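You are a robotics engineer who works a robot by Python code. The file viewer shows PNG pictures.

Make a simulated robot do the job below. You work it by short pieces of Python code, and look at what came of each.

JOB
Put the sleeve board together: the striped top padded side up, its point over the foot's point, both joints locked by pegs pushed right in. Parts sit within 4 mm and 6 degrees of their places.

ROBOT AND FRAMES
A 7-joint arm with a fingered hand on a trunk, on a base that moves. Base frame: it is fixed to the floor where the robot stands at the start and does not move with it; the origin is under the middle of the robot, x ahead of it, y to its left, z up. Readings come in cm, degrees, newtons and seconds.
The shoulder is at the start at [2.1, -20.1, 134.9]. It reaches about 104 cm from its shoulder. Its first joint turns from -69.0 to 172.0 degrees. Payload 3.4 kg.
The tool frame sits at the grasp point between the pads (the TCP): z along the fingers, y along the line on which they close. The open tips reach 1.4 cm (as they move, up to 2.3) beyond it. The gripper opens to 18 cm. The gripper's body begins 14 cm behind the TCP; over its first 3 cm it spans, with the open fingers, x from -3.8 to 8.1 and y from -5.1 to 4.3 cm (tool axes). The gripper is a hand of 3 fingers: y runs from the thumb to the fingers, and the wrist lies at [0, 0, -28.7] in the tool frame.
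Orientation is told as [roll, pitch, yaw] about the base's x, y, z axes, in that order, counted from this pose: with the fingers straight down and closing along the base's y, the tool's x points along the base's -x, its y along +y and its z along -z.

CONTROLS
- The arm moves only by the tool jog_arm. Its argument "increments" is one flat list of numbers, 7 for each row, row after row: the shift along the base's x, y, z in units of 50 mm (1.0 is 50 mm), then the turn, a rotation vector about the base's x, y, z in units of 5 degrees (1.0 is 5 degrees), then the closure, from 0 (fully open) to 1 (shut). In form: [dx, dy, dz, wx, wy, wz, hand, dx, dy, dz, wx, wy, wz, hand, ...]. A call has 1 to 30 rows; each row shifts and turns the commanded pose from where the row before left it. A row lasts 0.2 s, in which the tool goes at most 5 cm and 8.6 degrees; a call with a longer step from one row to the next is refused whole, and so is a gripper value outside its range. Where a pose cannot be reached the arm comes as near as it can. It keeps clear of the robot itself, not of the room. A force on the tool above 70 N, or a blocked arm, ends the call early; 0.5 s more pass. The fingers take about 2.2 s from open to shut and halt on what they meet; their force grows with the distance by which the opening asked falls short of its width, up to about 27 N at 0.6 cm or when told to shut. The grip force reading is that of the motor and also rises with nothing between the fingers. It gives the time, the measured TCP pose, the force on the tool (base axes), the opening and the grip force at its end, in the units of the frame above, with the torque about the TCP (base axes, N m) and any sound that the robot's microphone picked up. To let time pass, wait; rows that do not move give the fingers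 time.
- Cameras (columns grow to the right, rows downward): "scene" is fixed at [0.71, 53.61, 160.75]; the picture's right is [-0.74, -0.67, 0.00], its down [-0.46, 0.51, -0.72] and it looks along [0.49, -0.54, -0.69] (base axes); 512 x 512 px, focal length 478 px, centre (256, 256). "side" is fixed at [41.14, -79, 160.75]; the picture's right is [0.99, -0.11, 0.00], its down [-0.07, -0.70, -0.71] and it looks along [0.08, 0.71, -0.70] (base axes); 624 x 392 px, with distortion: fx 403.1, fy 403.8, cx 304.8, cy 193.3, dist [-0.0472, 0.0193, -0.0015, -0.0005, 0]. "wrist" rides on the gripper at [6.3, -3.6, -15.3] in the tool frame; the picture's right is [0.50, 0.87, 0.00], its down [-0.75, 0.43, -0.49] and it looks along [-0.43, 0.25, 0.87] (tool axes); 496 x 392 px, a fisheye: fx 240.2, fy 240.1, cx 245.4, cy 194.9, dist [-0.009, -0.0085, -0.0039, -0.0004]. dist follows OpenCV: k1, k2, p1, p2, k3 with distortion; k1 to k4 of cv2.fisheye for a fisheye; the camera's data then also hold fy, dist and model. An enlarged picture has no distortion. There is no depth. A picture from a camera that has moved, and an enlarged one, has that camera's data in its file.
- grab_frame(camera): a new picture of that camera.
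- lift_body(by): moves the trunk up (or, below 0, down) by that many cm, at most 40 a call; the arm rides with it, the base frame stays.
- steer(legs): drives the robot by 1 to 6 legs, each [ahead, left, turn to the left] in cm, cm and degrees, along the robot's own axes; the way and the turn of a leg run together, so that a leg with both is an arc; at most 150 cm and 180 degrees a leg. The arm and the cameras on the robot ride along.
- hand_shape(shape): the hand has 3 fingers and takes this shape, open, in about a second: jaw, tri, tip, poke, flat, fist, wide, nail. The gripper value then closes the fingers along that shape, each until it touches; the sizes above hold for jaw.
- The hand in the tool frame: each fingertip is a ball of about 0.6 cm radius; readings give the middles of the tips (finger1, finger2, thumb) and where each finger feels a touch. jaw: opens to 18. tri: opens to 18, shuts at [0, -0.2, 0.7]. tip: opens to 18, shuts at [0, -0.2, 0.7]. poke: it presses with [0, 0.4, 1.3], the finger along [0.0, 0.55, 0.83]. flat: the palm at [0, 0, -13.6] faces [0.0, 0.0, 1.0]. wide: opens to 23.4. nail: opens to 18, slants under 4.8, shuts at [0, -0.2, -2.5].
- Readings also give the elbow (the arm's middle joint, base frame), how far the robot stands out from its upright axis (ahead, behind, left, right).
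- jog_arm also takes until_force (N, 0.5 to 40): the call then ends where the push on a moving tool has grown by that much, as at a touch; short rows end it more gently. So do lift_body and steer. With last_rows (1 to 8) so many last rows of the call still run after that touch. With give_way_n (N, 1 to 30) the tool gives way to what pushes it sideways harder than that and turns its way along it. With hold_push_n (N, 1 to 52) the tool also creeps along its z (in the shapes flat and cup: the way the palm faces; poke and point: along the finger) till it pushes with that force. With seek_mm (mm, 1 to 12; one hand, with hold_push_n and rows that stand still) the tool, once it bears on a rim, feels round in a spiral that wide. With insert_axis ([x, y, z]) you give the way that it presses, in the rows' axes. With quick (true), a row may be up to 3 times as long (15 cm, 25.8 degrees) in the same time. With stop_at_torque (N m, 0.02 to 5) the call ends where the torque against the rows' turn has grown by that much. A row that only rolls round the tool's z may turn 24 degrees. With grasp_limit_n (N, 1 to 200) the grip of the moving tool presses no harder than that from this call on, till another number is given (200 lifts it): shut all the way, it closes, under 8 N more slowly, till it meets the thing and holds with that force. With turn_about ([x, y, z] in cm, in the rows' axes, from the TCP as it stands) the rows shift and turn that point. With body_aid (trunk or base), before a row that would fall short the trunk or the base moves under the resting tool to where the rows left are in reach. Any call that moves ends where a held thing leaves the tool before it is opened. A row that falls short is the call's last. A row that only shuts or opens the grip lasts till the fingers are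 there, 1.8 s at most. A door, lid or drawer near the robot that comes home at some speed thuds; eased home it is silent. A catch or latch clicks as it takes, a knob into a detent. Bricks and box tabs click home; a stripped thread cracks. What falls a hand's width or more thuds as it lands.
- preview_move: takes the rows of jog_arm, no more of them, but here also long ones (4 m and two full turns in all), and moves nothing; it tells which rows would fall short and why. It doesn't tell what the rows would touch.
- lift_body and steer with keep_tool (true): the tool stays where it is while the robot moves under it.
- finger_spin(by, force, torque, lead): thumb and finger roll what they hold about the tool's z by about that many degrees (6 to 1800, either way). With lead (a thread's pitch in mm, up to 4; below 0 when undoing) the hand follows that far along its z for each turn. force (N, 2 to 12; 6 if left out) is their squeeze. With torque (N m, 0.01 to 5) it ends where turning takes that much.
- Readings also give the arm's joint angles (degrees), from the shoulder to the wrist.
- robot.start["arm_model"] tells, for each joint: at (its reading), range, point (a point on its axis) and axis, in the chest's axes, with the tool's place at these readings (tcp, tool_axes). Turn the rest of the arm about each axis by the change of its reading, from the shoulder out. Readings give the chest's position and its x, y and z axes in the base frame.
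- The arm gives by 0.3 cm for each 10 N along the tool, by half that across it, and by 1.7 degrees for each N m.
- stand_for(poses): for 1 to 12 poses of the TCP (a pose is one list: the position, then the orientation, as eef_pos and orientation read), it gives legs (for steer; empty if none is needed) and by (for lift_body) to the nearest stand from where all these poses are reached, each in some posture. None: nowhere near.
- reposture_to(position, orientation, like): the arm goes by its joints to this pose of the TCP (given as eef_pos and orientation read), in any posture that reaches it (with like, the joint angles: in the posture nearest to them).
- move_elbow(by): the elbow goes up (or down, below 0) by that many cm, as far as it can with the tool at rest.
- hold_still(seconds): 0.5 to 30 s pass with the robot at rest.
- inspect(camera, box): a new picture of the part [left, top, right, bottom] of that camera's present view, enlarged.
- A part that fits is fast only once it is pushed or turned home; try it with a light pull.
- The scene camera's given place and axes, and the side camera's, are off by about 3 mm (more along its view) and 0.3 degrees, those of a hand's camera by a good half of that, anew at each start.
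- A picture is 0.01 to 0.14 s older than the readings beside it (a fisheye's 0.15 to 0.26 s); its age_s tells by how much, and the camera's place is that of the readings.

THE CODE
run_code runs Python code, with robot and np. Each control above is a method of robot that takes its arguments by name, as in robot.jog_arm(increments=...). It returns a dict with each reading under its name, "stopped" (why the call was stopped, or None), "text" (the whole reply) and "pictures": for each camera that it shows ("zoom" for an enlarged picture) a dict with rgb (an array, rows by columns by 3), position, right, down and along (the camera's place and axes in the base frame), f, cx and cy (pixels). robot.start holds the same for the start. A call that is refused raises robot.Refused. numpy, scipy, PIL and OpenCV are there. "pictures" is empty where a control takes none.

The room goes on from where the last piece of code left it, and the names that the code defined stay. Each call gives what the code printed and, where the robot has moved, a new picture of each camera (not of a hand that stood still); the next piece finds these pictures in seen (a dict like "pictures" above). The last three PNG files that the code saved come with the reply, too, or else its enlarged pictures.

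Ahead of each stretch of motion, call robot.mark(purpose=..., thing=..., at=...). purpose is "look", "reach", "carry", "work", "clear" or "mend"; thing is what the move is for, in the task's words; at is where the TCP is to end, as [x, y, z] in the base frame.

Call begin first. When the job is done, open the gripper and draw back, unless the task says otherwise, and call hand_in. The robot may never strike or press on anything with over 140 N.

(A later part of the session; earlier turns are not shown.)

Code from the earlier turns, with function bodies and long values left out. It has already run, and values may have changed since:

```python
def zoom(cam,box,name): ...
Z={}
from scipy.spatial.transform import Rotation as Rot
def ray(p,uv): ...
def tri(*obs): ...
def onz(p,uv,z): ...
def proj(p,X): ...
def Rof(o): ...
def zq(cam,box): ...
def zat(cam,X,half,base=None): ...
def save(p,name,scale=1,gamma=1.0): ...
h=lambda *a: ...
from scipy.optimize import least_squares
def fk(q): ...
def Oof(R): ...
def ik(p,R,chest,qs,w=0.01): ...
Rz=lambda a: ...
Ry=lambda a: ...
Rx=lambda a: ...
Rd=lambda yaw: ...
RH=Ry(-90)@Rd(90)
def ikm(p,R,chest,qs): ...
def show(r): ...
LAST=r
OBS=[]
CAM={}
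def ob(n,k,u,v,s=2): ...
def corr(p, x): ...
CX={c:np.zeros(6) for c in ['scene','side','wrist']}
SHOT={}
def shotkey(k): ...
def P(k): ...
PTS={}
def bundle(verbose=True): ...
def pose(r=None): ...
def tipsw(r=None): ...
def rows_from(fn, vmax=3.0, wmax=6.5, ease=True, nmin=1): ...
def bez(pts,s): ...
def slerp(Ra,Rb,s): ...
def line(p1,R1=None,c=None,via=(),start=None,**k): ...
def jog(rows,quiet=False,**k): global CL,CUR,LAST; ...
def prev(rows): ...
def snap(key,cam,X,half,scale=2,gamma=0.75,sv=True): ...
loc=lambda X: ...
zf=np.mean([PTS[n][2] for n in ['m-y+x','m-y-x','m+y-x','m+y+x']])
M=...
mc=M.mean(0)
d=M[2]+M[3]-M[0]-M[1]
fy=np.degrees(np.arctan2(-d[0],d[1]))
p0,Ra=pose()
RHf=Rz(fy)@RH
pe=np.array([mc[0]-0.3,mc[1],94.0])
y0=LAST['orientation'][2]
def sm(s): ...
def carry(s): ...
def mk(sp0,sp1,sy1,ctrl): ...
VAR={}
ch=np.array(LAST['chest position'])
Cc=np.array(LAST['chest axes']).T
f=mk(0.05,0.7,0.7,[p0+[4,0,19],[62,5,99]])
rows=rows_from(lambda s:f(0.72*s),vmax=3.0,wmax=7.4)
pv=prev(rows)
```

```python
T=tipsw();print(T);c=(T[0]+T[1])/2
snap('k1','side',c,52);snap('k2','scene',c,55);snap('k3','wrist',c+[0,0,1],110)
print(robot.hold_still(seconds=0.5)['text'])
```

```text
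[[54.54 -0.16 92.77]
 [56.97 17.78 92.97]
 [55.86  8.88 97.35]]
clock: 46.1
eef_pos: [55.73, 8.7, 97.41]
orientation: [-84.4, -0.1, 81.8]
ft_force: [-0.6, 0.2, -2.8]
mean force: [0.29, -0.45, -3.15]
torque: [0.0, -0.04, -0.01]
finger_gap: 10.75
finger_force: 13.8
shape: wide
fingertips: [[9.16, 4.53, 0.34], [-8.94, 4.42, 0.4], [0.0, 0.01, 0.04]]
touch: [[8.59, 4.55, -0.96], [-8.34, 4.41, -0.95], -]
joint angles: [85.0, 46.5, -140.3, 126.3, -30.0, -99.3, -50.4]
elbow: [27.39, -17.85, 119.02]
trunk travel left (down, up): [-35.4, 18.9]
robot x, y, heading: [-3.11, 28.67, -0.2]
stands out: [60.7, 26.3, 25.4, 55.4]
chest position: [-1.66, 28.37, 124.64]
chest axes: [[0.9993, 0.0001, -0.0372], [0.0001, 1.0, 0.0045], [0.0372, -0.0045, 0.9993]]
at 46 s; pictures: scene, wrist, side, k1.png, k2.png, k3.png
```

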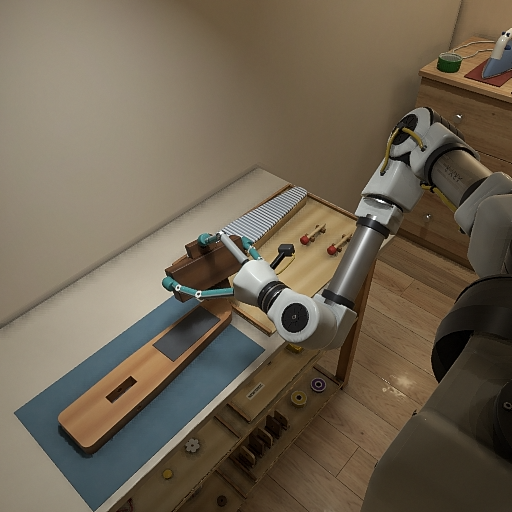

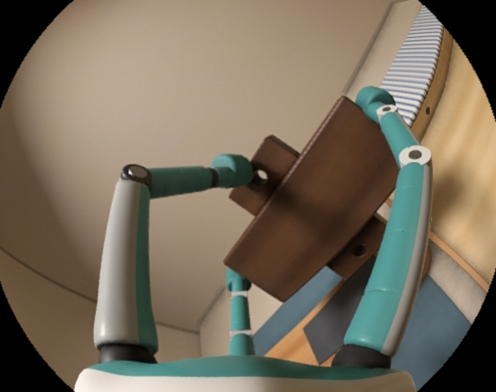

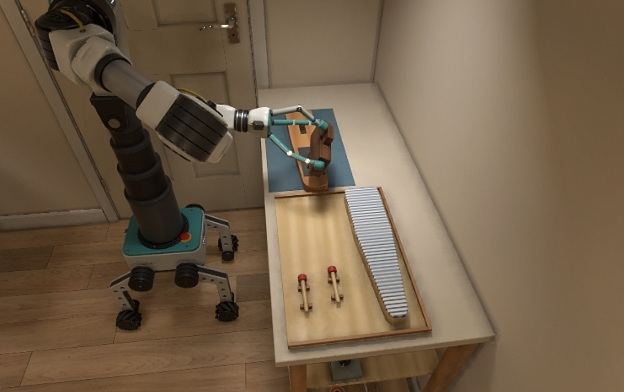

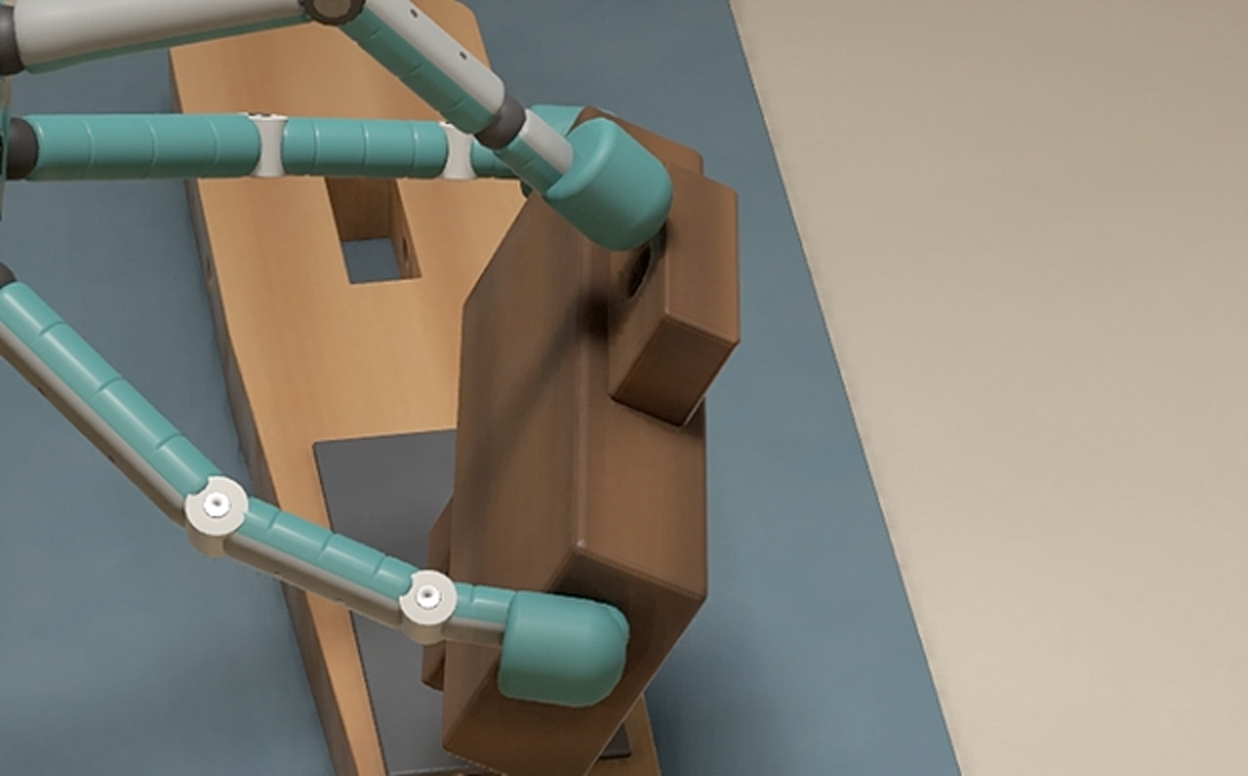

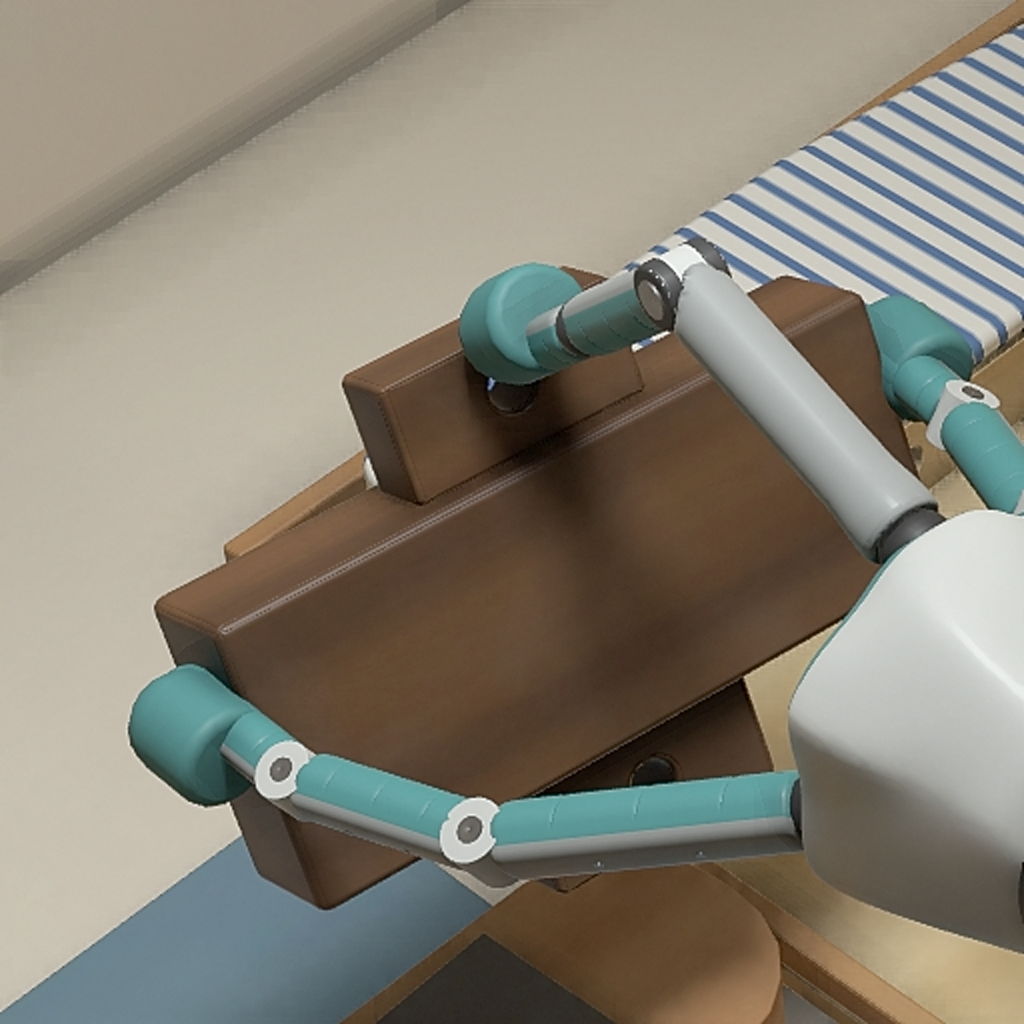

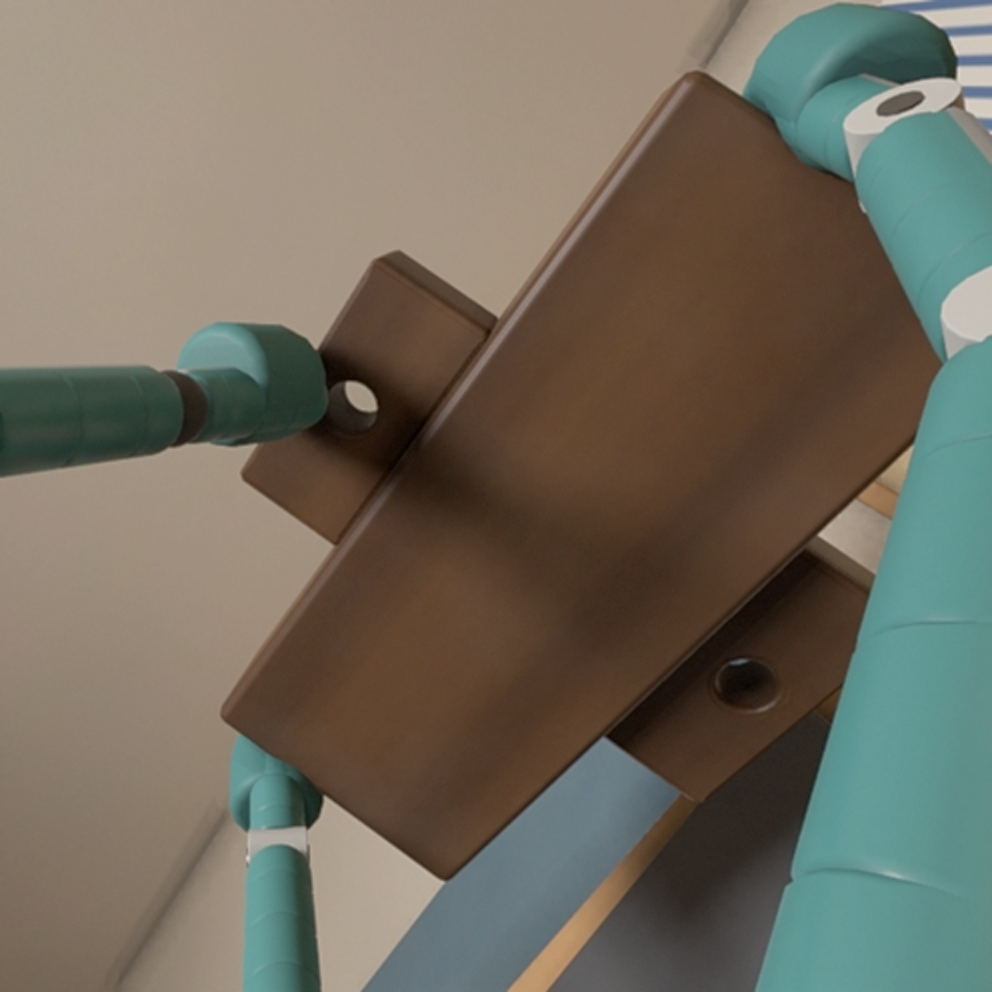

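```python
A_,B_,C_=8.42,3.43,1.58;a_,b_,c_=2.92,6.27,0.95;HB=4.99
def fitpose(obs,R,t,verbose=True):
    # obs: (model point, key, (u,v) in 2x picture, weight)
    Pk={k:P(k) for k in {o[1] for o in obs}}
    def f(x):
        Rm=Rot.from_rotvec(x[3:]).as_matrix()@R
        return np.concatenate([(proj(Pk[k],Rm@np.array(m)+t+x[:3])[0]-np.array(uv)/2)*w for m,k,uv,w in obs])
    s=least_squares(f,np.zeros(6),loss='soft_l1')
    if verbose: print('res',np.round(s.fun.reshape(-1,2),1).tolist())
    return Rot.from_rotvec(s.x[3:]).as_matrix()@R,t+s.x[:3]
LAST=robot.jog_arm.__self__ and LAST
obs=[((0,-HB,-c_),'k3',(353,407),1),((0,HB,-c_),'k3',(746,684),1),((A_,-B_,-C_),'k3',(697,72),.3),((-A_,-B_,-C_),'k3',(221,716),.3),((-A_,B_,-C_),'k3',(445,882),.3),((a_,-b_,-c_),'k3',(377,258),.3),((-a_,-b_,-c_),'k3',(241,477),.3),
((0,-HB,-c_),'k2',(512,393),.7),((0,HB,-c_),'k2',(655,774),.7),((-A_,-B_,-C_),'k2',(223,636),.5),((-A_,-B_,C_),'k2',(154,605),.5),((-A_,B_,-C_),'k2',(326,911),.5),((-A_,B_,C_),'k2',(261,875),.5),((A_,-B_,-C_),'k2',(863,295),.5),((A_,-B_,C_),'k2',(790,275),.5),((-a_,-b_,-c_),'k2',(380,396),.5),((-a_,-b_,c_),'k2',(342,380),.5),
((A_,-B_,-C_),'k1',(580,545),.5),((A_,-B_,C_),'k1',(708,595),.5),((A_,B_,-C_),'k1',(442,749),.5),((a_,-b_,-c_),'k1',(667,315),.5),((a_,-b_,c_),'k1',(741,343),.5),((-a_,-b_,c_),'k1',(738,189),.5),((-A_,B_,-C_),'k1',(463,303),.5)]
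pt=np.array([55.73,8.7,97.41]);Rt=Rof([-84.4,-0.1,81.8])
print('wrist cam in pic',Z['k3']['position'],'expected',pt+Rt@np.array([6.3,-3.6,-15.3]))
Rp,tp=fitpose(obs,Rt,pt+Rt@np.array([0,5.5,0.3]))
print(Rp,tp);print('in tool',Rt.T@(tp-pt),Rot.from_matrix(Rt.T@Rp).as_rotvec(degrees=True))
Rp2,tp2=fitpose([o for o in obs if o[1]=='k3'],Rp,tp);print('wrist only',Rt.T@(tp2-pt),Rot.from_matrix(Rt.T@Rp2).as_rotvec(degrees=True))
Rp3,tp3=fitpose([o for o in obs if o[1]!='k3'],Rp,tp);print('fixed only',Rt.T@(tp3-pt),Rot.from_matrix(Rt.T@Rp3).as_rotvec(degrees=True))
```

```text
Traceback (most recent call last):
  File "code32", line 12, in <module>
    LAST=robot.jog_arm.__self__ and LAST
         ^^^^^^^^^^^^^^^^^^^^^^
AttributeError: 'function' object has no attribute '__self__'. Did you mean: '__call__'?
at 46 s; pictures: none, as the robot has not moved
```

```python
obs=[((0,-HB,-c_),'k3',(353,407),1),((0,HB,-c_),'k3',(746,684),1),((A_,-B_,-C_),'k3',(697,72),.3),((-A_,-B_,-C_),'k3',(221,716),.3),((-A_,B_,-C_),'k3',(445,882),.3),((a_,-b_,-c_),'k3',(377,258),.3),((-a_,-b_,-c_),'k3',(241,477),.3),
((0,-HB,-c_),'k2',(512,393),.7),((0,HB,-c_),'k2',(655,774),.7),((-A_,-B_,-C_),'k2',(223,636),.5),((-A_,-B_,C_),'k2',(154,605),.5),((-A_,B_,-C_),'k2',(326,911),.5),((-A_,B_,C_),'k2',(261,875),.5),((A_,-B_,-C_),'k2',(863,295),.5),((A_,-B_,C_),'k2',(790,275),.5),((-a_,-b_,-c_),'k2',(380,396),.5),((-a_,-b_,c_),'k2',(342,380),.5),
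((A_,-B_,-C_),'k1',(580,545),.5),((A_,-B_,C_),'k1',(708,595),.5),((A_,B_,-C_),'k1',(442,749),.5),((a_,-b_,-c_),'k1',(667,315),.5),((a_,-b_,c_),'k1',(741,343),.5),((-a_,-b_,c_),'k1',(738,189),.5),((-A_,B_,-C_),'k1',(463,303),.5)]
pt=np.array([55.73,8.7,97.41]);Rt=Rof([-84.4,-0.1,81.8])
print('wrist cam in pic',Z['k3']['position'],'expected',pt+Rt@np.array([6.3,-3.6,-15.3]))
Rp,tp=fitpose(obs,Rt,pt+Rt@np.array([0,5.5,0.3]))
print(Rp,tp);print('in tool',Rt.T@(tp-pt),Rot.from_matrix(Rt.T@Rp).as_rotvec(degrees=True))
Rp2,tp2=fitpose([o for o in obs if o[1]=='k3'],Rp,tp);print('wrist only',Rt.T@(tp2-pt),Rot.from_matrix(Rt.T@Rp2).as_rotvec(degrees=True))
Rp3,tp3=fitpose([o for o in obs if o[1]!='k3'],Rp,tp);print('fixed only',Rt.T@(tp3-pt),Rot.from_matrix(Rt.T@Rp3).as_rotvec(degrees=True))
```

```text
wrist cam in pic [ 40.29   4.52 102.43] expected [ 40.11   4.58 102.47]
res [[0.1, 5.6], [4.1, 6.7], [0.4, 0.6], [-0.2, 1.7], [0.7, 2.0], [0.1, 1.2], [-0.3, 1.4], [1.3, -3.2], [-0.0, 2.6], [-1.4, -1.8], [0.0, -1.5], [0.1, -0.4], [0.2, -0.5], [-0.3, -1.1], [-0.7, -0.9], [0.6, -1.8], [0.1, -1.3], [0.2, -0.2], [0.1, 0.1], [0.6, 0.7], [0.1, -1.3], [0.4, -0.4], [0.6, 0.2], [1.5, 1.4]]
[[-0.15 -0.42  0.89]
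 [-0.99  0.06 -0.13]
 [-0.   -0.9  -0.43]] [55.12  8.71 91.07]
in tool [0.09 6.37 0.02] [-19.6    0.38   0.02]
res [[0.1, 0.3], [0.0, -0.0], [-0.2, -0.1], [-0.4, -0.2], [0.1, -0.1], [0.2, -0.2], [-0.2, -0.3]]
wrist only [0.13 6.34 0.36] [-19.45   0.04   0.47]
res [[1.0, -1.8], [0.0, 4.1], [-1.4, -0.7], [-0.1, -0.2], [0.2, 0.9], [0.2, 0.9], [-0.6, -0.2], [-1.1, 0.1], [0.5, -0.8], [-0.2, -0.2], [-0.1, -0.1], [-0.2, 0.2], [0.1, 0.6], [-0.3, -1.1], [-0.1, -0.3], [-0.0, 0.3], [0.4, 1.1]]
fixed only [ 0.02  6.42 -0.05] [-19.85   0.14   0.08]
at 46 s; pictures: none, as the robot has not moved
```

```python
for i,(m,k,uv,w) in enumerate(obs):
    if sum(1 for o in obs if o[0]==m)>1 and not(m==(0,HB,-c_)): ob('k'+str(m),k,*uv)
ZPRI={'q-':(79.55,0.08),'q+':(79.55,0.08)}
def bundle(verbose=True):
    names=sorted({o[0] for o in OBS});shots=sorted({shotkey(o[1]) for o in OBS if CAM[o[1]]=='wrist'})
    X0=[tri(*[(P(k),uv) for n2,k,uv in OBS if n2==n])[0] for n in names]
    ns=len(shots)
    sig=np.r_[[.25,.25,.45,.25,.25,.25]*2,[.14,.14,.3,.14,.14,.14],[.07,.07,.07,.08,.08,.08]*ns]
    nc=len(sig)
    keys=sorted({o[1] for o in OBS})
    idx={k:([names.index(o[0]) for o in OBS if o[1]==k],np.array([o[2] for o in OBS if o[1]==k])) for k in keys}
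    def f(x):
        for i,c in enumerate(['scene','side','wrist']): CX[c]=x[6*i:6*i+6].copy()
        for i,s in enumerate(shots): SHOT[s]=x[18+6*i:24+6*i].copy()
        X=x[nc:].reshape(-1,3)
        res=[((proj(P(k),X[idx[k][0]])-idx[k][1])/0.7).ravel() for k in keys]
        return np.r_[np.concatenate(res),[(X[names.index(n),2]-z)/s for n,(z,s) in ZPRI.items()],x[:nc]/sig]
    s=least_squares(f,np.r_[np.zeros(nc),np.ravel(X0)],loss='soft_l1',f_scale=2)
    f(s.x)
    for n,X in zip(names,s.x[nc:].reshape(-1,3)): PTS[n]=X
    print('rms',np.sqrt(np.mean(s.fun[:-nc]**2))*0.7,CX);print(np.array(list(SHOT.values())))
    if verbose:
        for n in names:
            if n[0]!='k': print(n,PTS[n])
    for n,k,uv in OBS:
        e=proj(P(k),PTS[n])[0]-uv
        if np.linalg.norm(e)>1.6: print('  off',n,k,e)
bundle()
Rp,tp=fitpose(obs,Rt,pt+Rt@np.array([0,5.5,0.3]))
Rin=Rt.T@Rp;tin=Rt.T@(tp-pt);print(tin,Rot.from_matrix(Rin).as_rotvec(degrees=True))
M=np.array([onz(P('g6'),h(*uv),PTS[n][2]) for uv,n in zip([(568,351),(650,424),(347,687),(263,610)],['m-y+x','m-y-x','m+y-x','m+y+x'])]);print(M)
mc=M.mean(0);d=M[2]+M[3]-M[0]-M[1];fy=np.degrees(np.arctan2(-d[0],d[1]));print(mc,fy)
Rgoal=Rz(fy)@RH@Rin.T
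pgoal=mc+[0,0,B_]-Rgoal@tin;print('seated TCP',pgoal,Oof(Rgoal))
for dz in [0,-10,-20]:
  for qs in [[58,15,-124,100,-38,-103,-60.],[40,18,-90,109,-55,-90,-80.],[20,18,-70,109,-75,-70,-80.]]:
    ch=np.array([-1.66,28.37,124.64+dz])
    q,e=ik(Cc.T@(pgoal+[0,0,2]-ch),Cc.T@Rgoal,np.zeros(3),np.array(qs));print(dz,q,round(e,2),Cc@fk(q)[2][3]+ch)
```

```text
rms 0.3790617696633262 {'scene': array([-0.02,  0.05,  0.13,  0.1 , -0.26, -0.09]), 'side': array([-0.  ,  0.15, -0.11, -0.05,  0.15, -0.23]), 'wrist': array([ 0.  ,  0.23, -0.32, -0.02, -0.04,  0.14])}
[[-0.05  0.02 -0.03  0.02 -0.04  0.01]
 [ 0.05  0.01 -0.01 -0.01  0.02  0.06]
 [ 0.01  0.    0.1   0.04  0.04  0.03]
 [ 0.03 -0.   -0.   -0.01 -0.03 -0.04]
 [-0.04  0.02 -0.06 -0.04 -0.   -0.01]]
cAh+ [ 47.75 -27.18  78.12]
cAh- [ 45.75 -27.18  78.12]
cAt+ [ 47.79 -31.94  78.13]
cAt- [ 45.8  -31.96  78.1 ]
cBh+ [ 55.24 -25.58  78.12]
cBh- [ 53.24 -25.6   78.11]
cBt+ [ 55.28 -30.38  78.13]
cBt- [ 53.27 -30.38  78.11]
m+y+x [53.75 37.62 79.12]
m+y-x [51.7  37.59 79.08]
m-y+x [53.85 31.51 79.21]
m-y-x [51.79 31.48 79.18]
mat1 [66.36  8.18 76.1 ]
mat2 [39.55 50.78 76.15]
ph+ [55.52 -6.44 79.49]
ph- [45.58 -7.58 79.5 ]
q+ [ 54.97 -12.81  79.54]
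q- [ 44.98 -13.47  79.55]
th [61.61 -8.91 78.37]
  off k(8.42, -3.43, -1.58) k2 [-0.62  1.51]
res [[-0.7, 0.2], [1.0, 0.2], [-0.5, -0.7], [-0.4, -0.1], [0.2, 0.1], [-0.1, -0.3], [-0.4, -0.3], [1.4, -1.5], [-0.1, 4.5], [-1.4, -0.6], [-0.1, -0.3], [-0.0, 1.0], [-0.0, 0.9], [-0.3, 0.2], [-0.8, 0.4], [0.7, -0.7], [0.0, -0.2], [-0.0, 0.0], [-0.1, 0.3], [0.2, 0.8], [-0.1, -1.2], [0.1, -0.3], [0.3, 0.2], [0.8, 1.1]]
[0.1  6.26 0.  ] [-19.64   0.23   0.15]
[[54.02 31.91 79.21]
 [51.94 31.83 79.18]
 [51.72 37.92 79.08]
 [53.81 38.03 79.12]]
[52.87 34.92 79.15] 1.9835444626524985
seated TCP [50.76 34.96 88.48] [-109.64    0.19   92.18]
0 [  55.88   10.48 -129.61   85.07  -51.31 -111.81  -53.66] 0.01 [ 29.93   4.55 100.43]
0 [  37.75   17.36 -102.2    82.98  -74.73  -93.2   -62.76] 0.01 [21.66  0.63 93.69]
0 [ 21.42  17.11 -78.26  82.6  -92.61 -76.53 -64.54] 0.02 [13.36  0.8  89.31]
-10 [  63.95   14.   -126.04  101.33  -51.04 -113.3   -64.35] 0.0 [32.82  2.34 95.14]
-10 [ 41.53  20.67 -98.18  99.3  -72.27 -91.75 -76.15] 0.01 [23.48 -1.49 85.72]
-10 [ 22.09  18.86 -74.35  98.77 -87.45 -72.39 -79.69] 0.01 [13.87 -0.4  79.81]
-20 [  71.68   16.04 -121.03  114.27  -47.86 -114.03  -73.86] 0.01 [35.02  1.13 90.  ]
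-20 [ 45.91  20.97 -93.52 112.15 -67.02 -91.37 -89.2 ] 0.0 [25.78 -1.66 77.8 ]
-20 [ 24.69  17.05 -71.09 111.41 -79.44 -70.66 -95.91] 0.01 [15.7   0.74 70.28]
at 46 s; pictures: none, as the robot has not moved
```

```python
r=robot.move_elbow(by=-20);LAST=r;print(r['text'])
ph=pgoal+[0,0,2.85+1.6]
rows=line(ph,Rgoal,via=[[55,22,97]],vmax=2.2,wmax=3);print(len(rows))
pv=prev(np.vstack([rows,[0,0,-0.9,0,0,0,1]]))
```

```text
clock: 50.8
eef_pos: [55.73, 8.7, 97.41]
orientation: [-84.4, -0.1, 81.8]
ft_force: [-0.6, 1.0, -2.4]
torque: [0.03, -0.04, 0.01]
finger_gap: 10.74
finger_force: 14.0
shape: wide
fingertips: [[9.16, 4.53, 0.34], [-8.94, 4.42, 0.4], [0.0, 0.01, 0.04]]
touch: [[8.53, 4.49, -0.87], [-8.34, 4.36, -0.88], -]
joint angles: [20.6, 48.9, -63.9, 123.2, -48.6, -73.2, -87.2]
elbow: [9.87, -18.1, 99.32]
trunk travel left (down, up): [-35.4, 18.9]
robot x, y, heading: [-3.11, 28.67, -0.2]
stands out: [60.7, 26.3, 25.5, 55.5]
chest position: [-1.74, 28.33, 124.71]
chest axes: [[0.9993, 0.0001, -0.0364], [0.0001, 1.0, 0.0045], [0.0364, -0.0045, 0.9993]]
15
every row is in reach
fingertips at the last pose, as now bent (base frame): [[52.9, 25.9, 84.4], [52.2, 43.9, 84.4], [50.8, 35.0, 88.5]]
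at 51 s; pictures: scene, wrist, side
```

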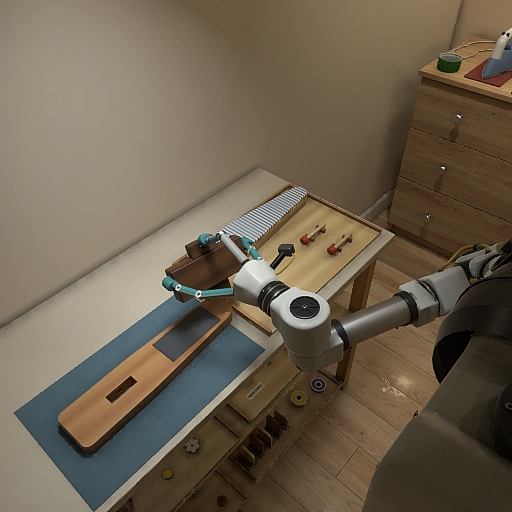

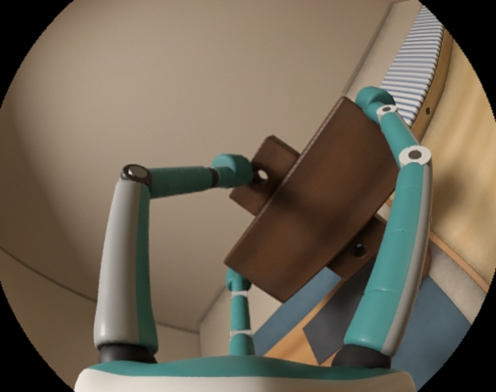

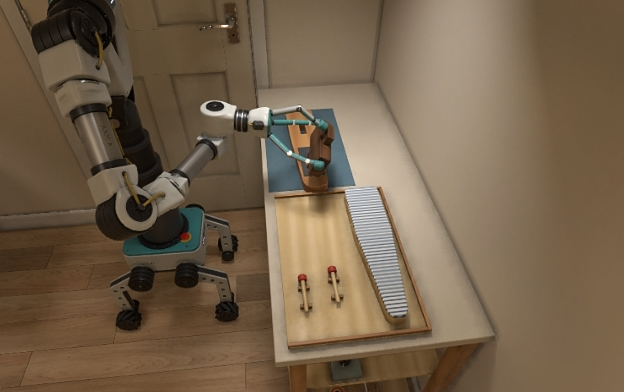

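```python
ph=pgoal+[0,0,2.85+2.0]
rows=line(ph,Rgoal,via=[[54.5,24,97.5]],vmax=1.8,wmax=2.2);print(len(rows))
r=jog(np.vstack([rows,[[0,0,0,0,0,0,1]]*3]));print(r['stopped'])
c=mc+[0,0,4]
snap('k4','side',c+[0,0,2],52);snap('k5','scene',c+[0,0,2],48,gamma=0.6);snap('k6','wrist',c+[0,0,2],125,gamma=0.6)
```

```text
18
clock: 57.2
eef_pos: [50.83, 34.98, 93.31]
orientation: [-109.5, 0.2, 92.3]
ft_force: [-0.7, -0.4, -3.4]
mean force: [-0.14, 0.4, -2.93]
torque: [0.0, 0.04, 0.0]
finger_gap: 10.74
finger_force: 14.3
shape: wide
fingertips: [[9.16, 4.53, 0.34], [-8.94, 4.42, 0.4], [0.0, 0.01, 0.04]]
touch: [[8.6, 4.43, -1.05], [-8.38, 4.37, -0.91], -]
joint angles: [23.4, 17.7, -79.8, 87.1, -89.6, -77.0, -69.1]
elbow: [14.25, 0.41, 89.98]
joints allow a turn about the tool's z of: [240.0, -100.0]
None
at 59 s; pictures: scene, wrist, side, k4.png, k5.png, k6.png
```

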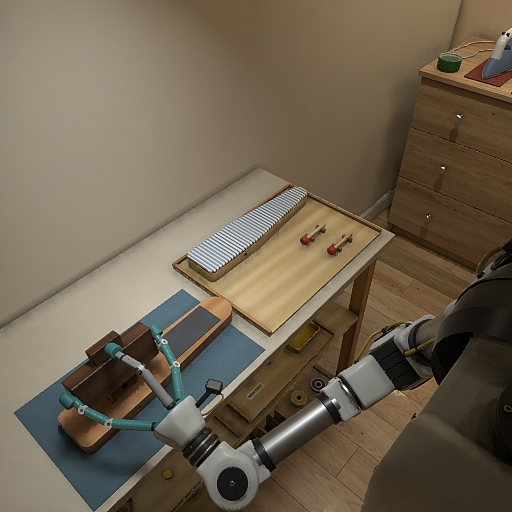

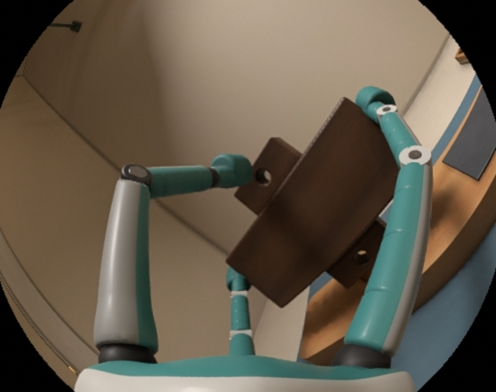

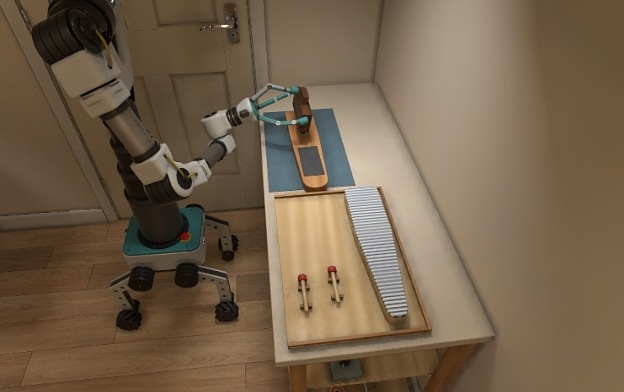

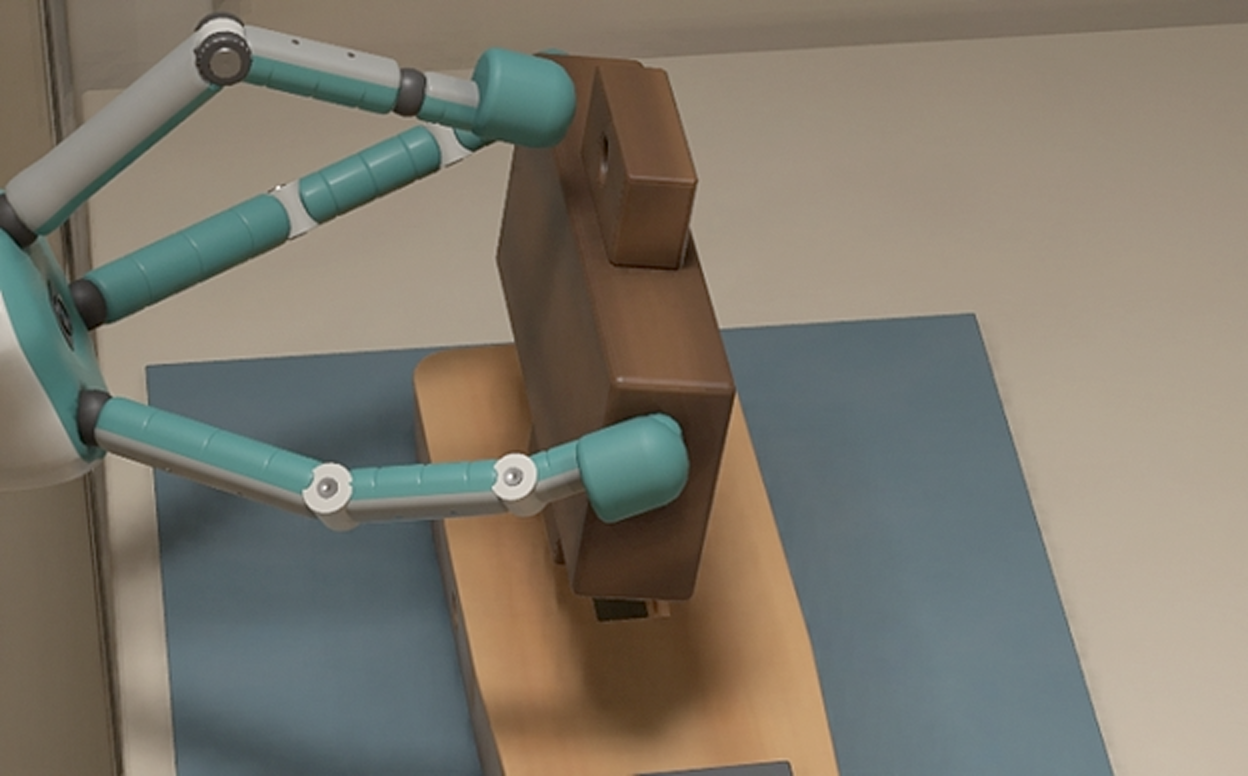

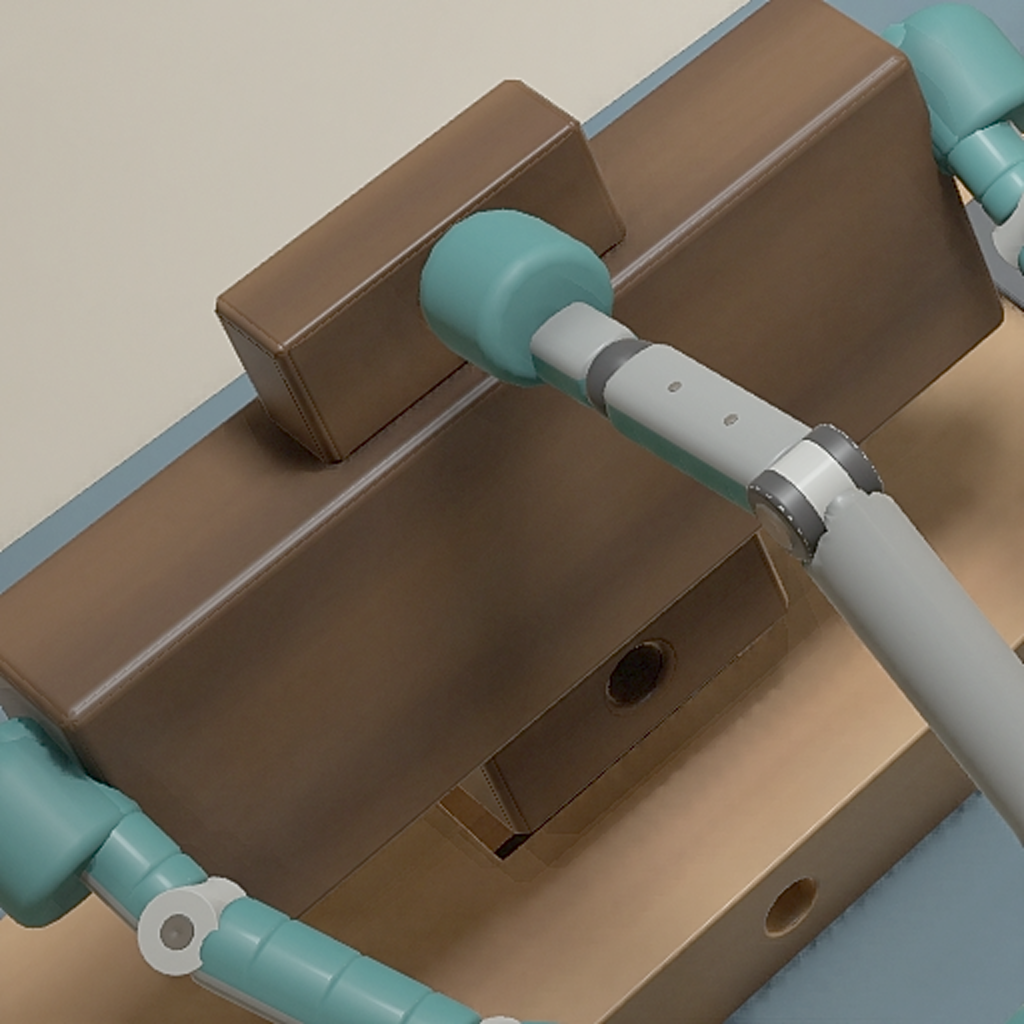

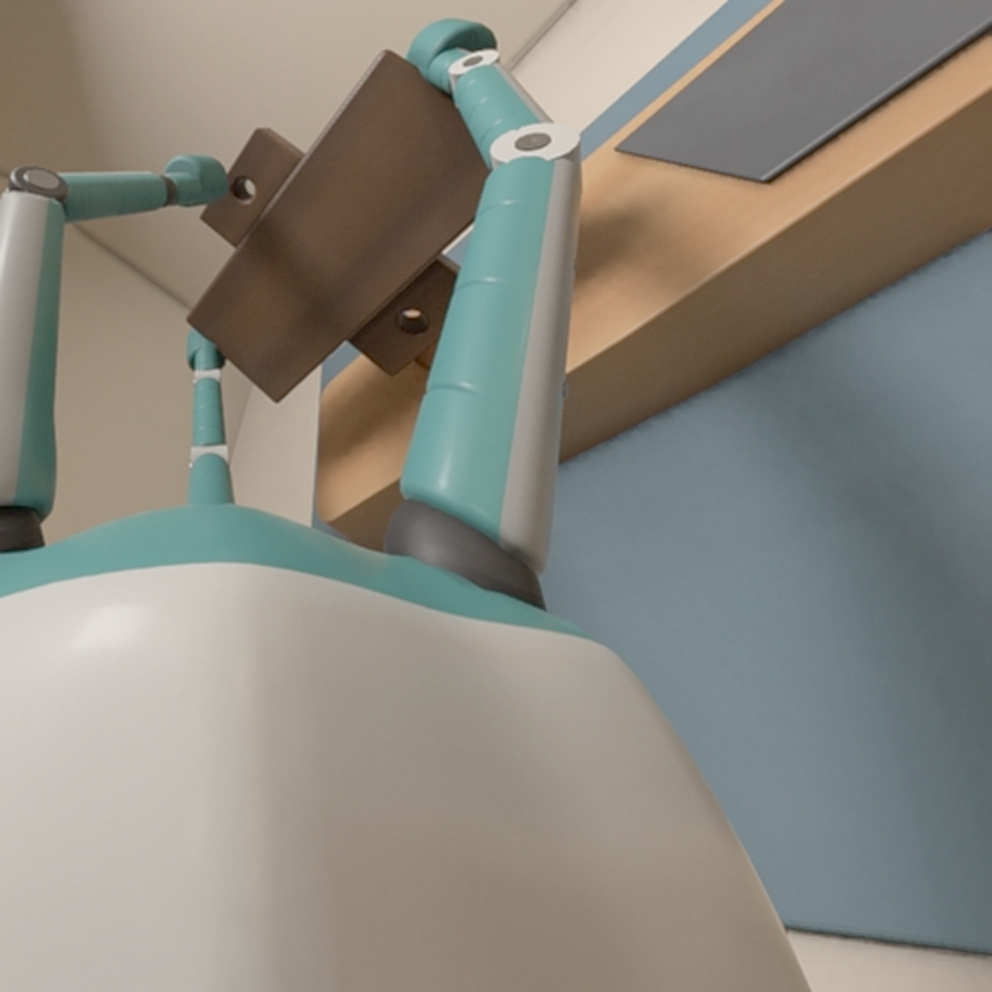

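```python
obs=[((0,-HB,-c_),'k6',(244,189),1),((0,HB,-c_),'k6',(413,320),1),((A_,-B_,-C_),'k6',(387,48),.5),((-A_,-B_,-C_),'k6',(187,322),.5),((-A_,B_,-C_),'k6',(276,402),.5),((-a_,b_,-c_),'k6',(392,376),.5),
((-a_,-b_,c_),'k5',(214,305),.5),((-a_,-b_,-c_),'k5',(279,351),.5),((a_,-b_,-c_),'k5',(580,121),.5),((a_,-b_,c_),'k5',(512,77),.5),((-A_,-B_,-C_),'k5',(70,722),.5),((A_,-B_,-C_),'k5',(902,53),.5),((A_,B_,-C_),'k5',(1007,317),.5),((-a_,b_,-c_),'k5',(524,838),.5),((a_,b_,-c_),'k5',(791,604),.5),((0,HB,-c_),'k5',(640,673),.7),
((a_,-b_,-c_),'k4',(625,179),.6),((a_,-b_,c_),'k4',(698,181),.6),((-a_,-b_,-c_),'k4',(597,66),.6),((-a_,-b_,c_),'k4',(666,70),.6),((A_,-B_,-C_),'k4',(612,380),.6),((A_,-B_,C_),'k4',(737,388),.6),((A_,B_,-C_),'k4',(572,596),.6),((A_,B_,C_),'k4',(693,601),.6),((-A_,B_,-C_),'k4',(497,260),.6)]
pt,Rt=pose()
Rp,tp=fitpose(obs,Rt@Rin,pt+Rt@tin)
print('all',tp,Rot.from_matrix(Rp@(Rz(fy)@RH).T).as_rotvec(degrees=True),'tip',tp+Rp@[0,b_,0])
Rp,tp=fitpose([o for o in obs if o[1]!='k6'],Rp,tp)
print('fixed',tp,Rot.from_matrix(Rp@(Rz(fy)@RH).T).as_rotvec(degrees=True),'tip',tp+Rp@[0,b_,0])
print('in tool',Rt.T@(tp-pt),Rot.from_matrix(Rt.T@Rp).as_rotvec(degrees=True))
m1=tri((P('g6'),h(650,424)),(P('k4'),h(599,620)));m2=tri((P('g6'),h(568,351)),(P('k4'),h(671,616)));print(m1,m2,mc)
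print('pivot',pt+Rt@[0,4.4,-0.95])
```

```text
res [[0.1, -0.5], [0.2, -0.3], [-0.6, -0.8], [-0.5, -0.9], [0.4, 0.1], [0.1, -0.1], [0.3, -0.8], [0.7, 0.8], [0.0, 0.5], [0.0, -0.3], [-0.5, 0.8], [1.4, 0.1], [-0.0, 0.5], [0.6, -0.3], [-0.0, 1.0], [-0.2, 0.6], [1.2, -1.4], [0.3, -0.5], [0.3, -1.1], [-0.1, -0.7], [1.9, -0.0], [-0.2, -0.2], [1.6, 0.3], [-0.5, 0.6], [0.4, 0.5]]
all [52.64 34.93 87.11] [-0.42  9.32  0.43] tip [51.62 34.88 80.92]
res [[0.3, -0.9], [0.7, 0.7], [0.1, 0.4], [0.1, -0.4], [-0.5, 0.7], [1.5, 0.0], [0.1, 0.4], [0.6, -0.5], [0.0, 0.8], [-0.1, 0.4], [1.2, -1.4], [0.3, -0.5], [0.3, -1.1], [-0.1, -0.8], [1.9, -0.1], [-0.2, -0.3], [1.6, 0.3], [-0.5, 0.5], [0.5, 0.5]]
fixed [52.64 34.93 87.12] [-0.43  9.31  0.41] tip [51.62 34.88 80.93]
in tool [ 0.1   6.44 -0.37] [-28.82  -0.09   0.14]
(array([51.97, 31.84, 79.19]), array([0.03, 0.03])) (array([54.06, 31.89, 79.16]), array([0.01, 0.01])) [52.87 34.92 79.15]
pivot [51.4  34.99 88.85]
at 59 s; pictures: none, as the robot has not moved
```

```python
mc=np.array([52.90,34.92,79.18])
tip=tp+Rp@[0,b_,0];tip_t=Rt.T@(tip-pt)
R1=Rot.from_rotvec([0.4,0,-0.4],degrees=True).as_matrix()@Rt
p1=mc+[-0.04,0,0.55]-R1@tip_t;print(p1)
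r=jog(np.vstack([line(p1,R1,via=[[p1[0],p1[1],pt[2]]],vmax=0.5),[[0,0,0,0,0,0,1]]*2]),until_force=2.5);print(r['stopped'])
c=mc+[0,0,4]
snap('k7','side',c+[0,0,1],52);snap('k8','scene',c,43,gamma=0.5);snap('k9','wrist',mc+[0,0,1],60,gamma=0.6)
```

```text
[52.07 34.94 92.11]
clock: 63.1
eef_pos: [52.14, 35.02, 92.11]
orientation: [-109.3, 0.2, 91.8]
ft_force: [0.4, 0.5, -2.9]
mean force: [-0.05, 0.01, -3.16]
torque: [-0.04, 0.06, 0.0]
finger_gap: 10.74
finger_force: 14.1
shape: wide
fingertips: [[9.16, 4.53, 0.34], [-8.94, 4.42, 0.4], [0.0, 0.01, 0.04]]
touch: [[8.56, 4.54, -0.98], [-8.39, 4.37, -0.83], -]
joint angles: [23.9, 16.7, -79.3, 83.9, -89.6, -76.7, -66.9]
elbow: [14.75, 1.04, 89.66]
joints allow a turn about the tool's z of: [230.0, -100.0]
None
at 65 s; pictures: scene, wrist, side, k7.png, k8.png, k9.png
```

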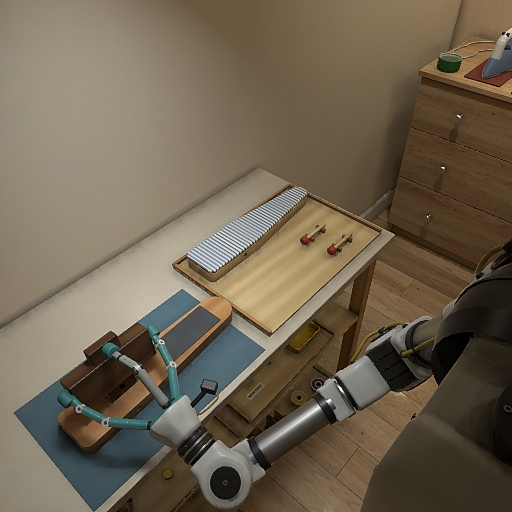

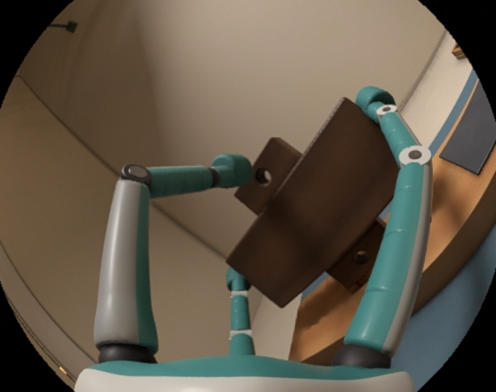

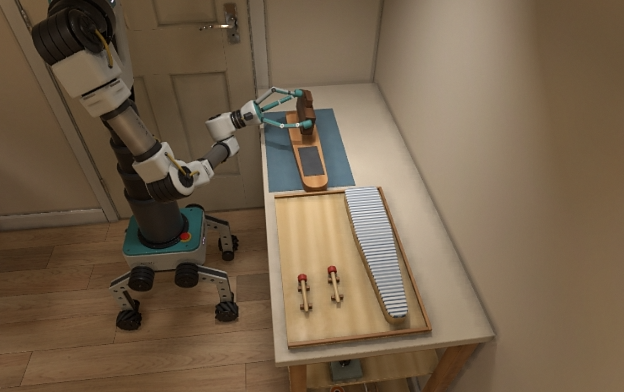

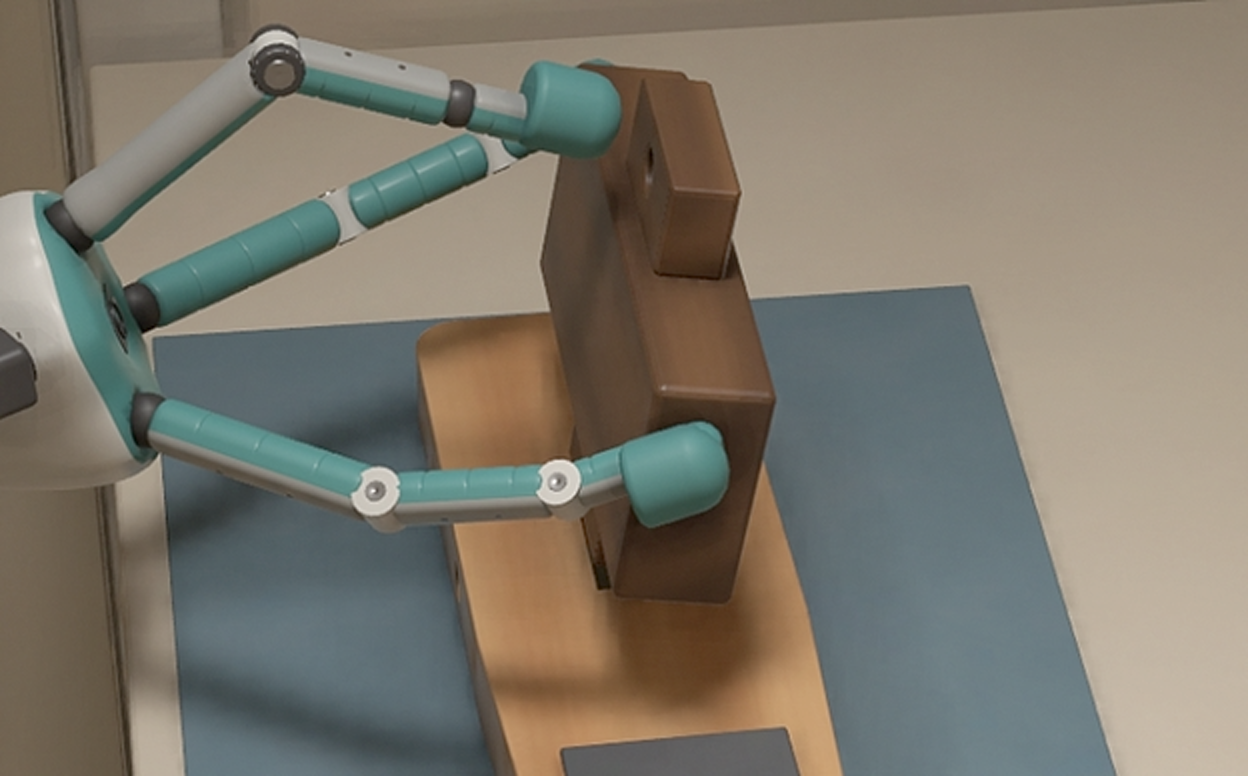

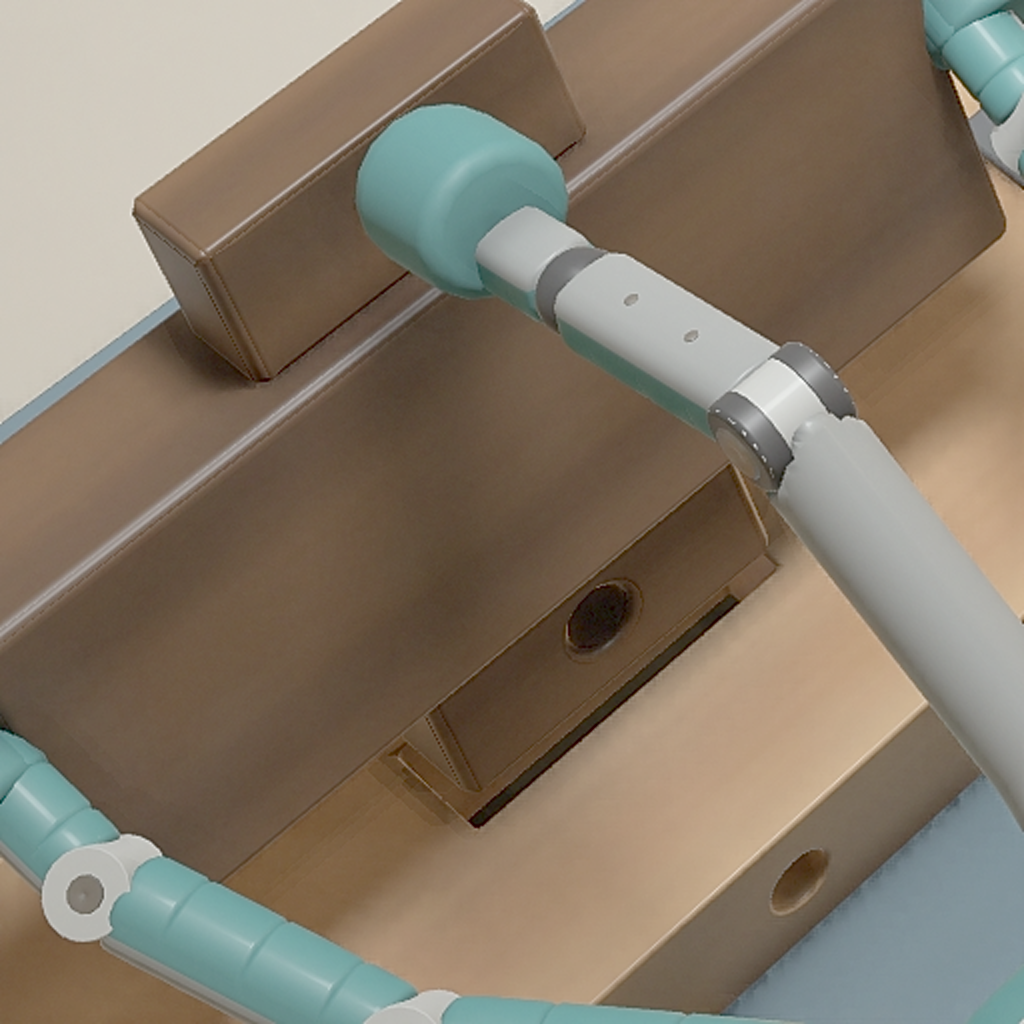

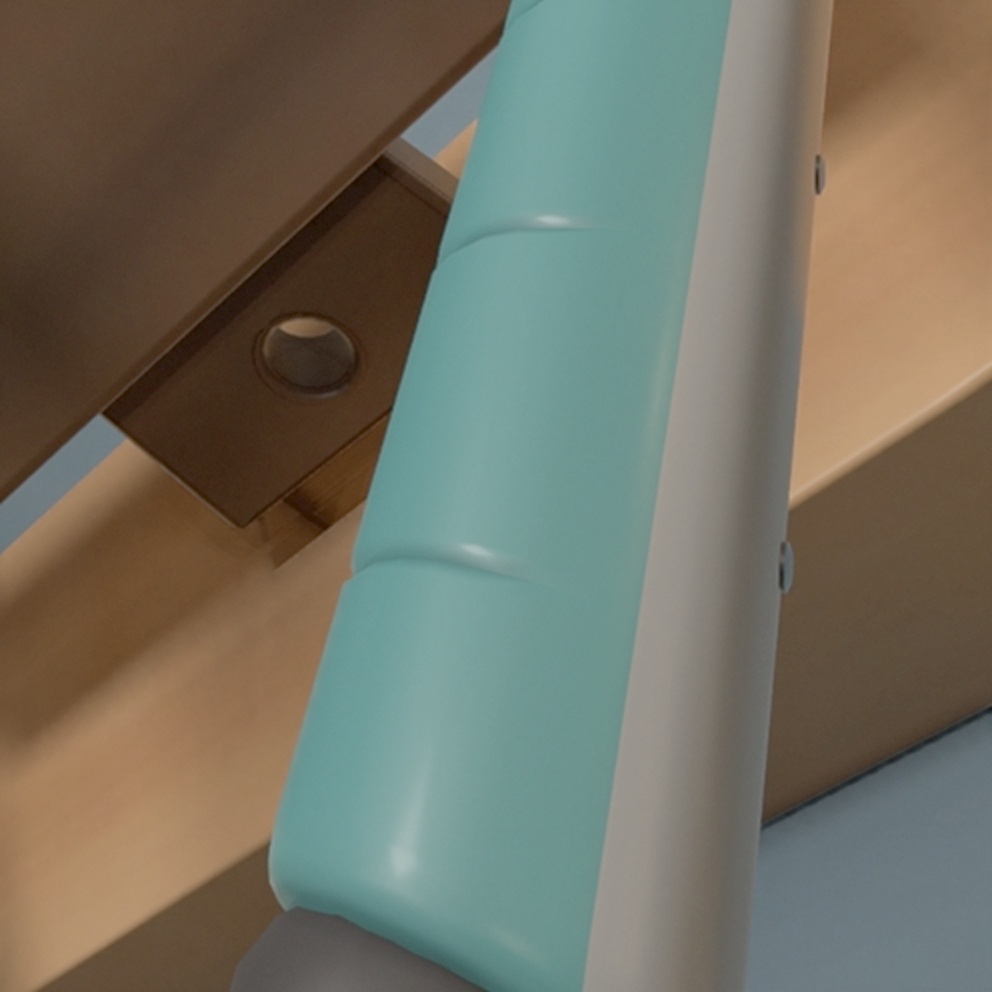

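```python
t1=tri((P('k8'),h(478,795)),(P('k9'),h(242,530)));m1=tri((P('k8'),h(475,829)),(P('k9'),h(274,568)));print(t1,m1,Rz(fy).T@(t1[0]-m1[0]))
obs=[((-a_,-b_,c_),'k8',(132,212),.5),((-a_,-b_,-c_),'k8',(203,260),.5),((A_,B_,-C_),'k8',(1007,230),.5),((-a_,b_,-c_),'k8',(478,795),.5),((a_,b_,-c_),'k8',(769,547),.5),((0,HB,-c_),'k8',(602,619),.7),
((a_,-b_,-c_),'k7',(669,189),.6),((a_,-b_,c_),'k7',(742,192),.6),((-a_,-b_,-c_),'k7',(641,77),.6),((-a_,-b_,c_),'k7',(710,81),.6),((A_,-B_,-C_),'k7',(654,389),.6),((A_,-B_,C_),'k7',(777,397),.6),((A_,B_,-C_),'k7',(613,598),.6),((A_,B_,C_),'k7',(731,604),.6),((-A_,B_,-C_),'k7',(540,264),.6)]
Rp,tp=fitpose(obs,Rp,tp+[1.3,0,-1.2])
tip=tp+Rp@[0,b_,0]
print('fixed',tp,Rot.from_matrix(Rp@(Rz(fy)@RH).T).as_rotvec(degrees=True),'tip',tip,'rel',tip-mc)
```

```text
(array([51.74, 37.7 , 79.88]), array([0.02, 0.02])) (array([51.76, 37.94, 79.1 ]), array([0.01, 0.01])) [-0.03 -0.23  0.78]
res [[0.2, -1.5], [0.4, 0.8], [0.5, 0.2], [-0.5, 0.5], [0.2, 0.1], [-0.1, 0.2], [1.0, -0.8], [-0.4, -0.1], [0.3, -0.6], [-0.5, -0.1], [1.9, -0.3], [-0.4, -0.3], [1.3, 0.2], [-0.6, 0.4], [0.3, 0.8]]
fixed [53.8 34.9 85.9] [-0.33  9.64 -0.  ] tip [52.75 34.87 79.72] rel [-0.15 -0.05  0.54]
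at 65 s; pictures: none, as the robot has not moved
```

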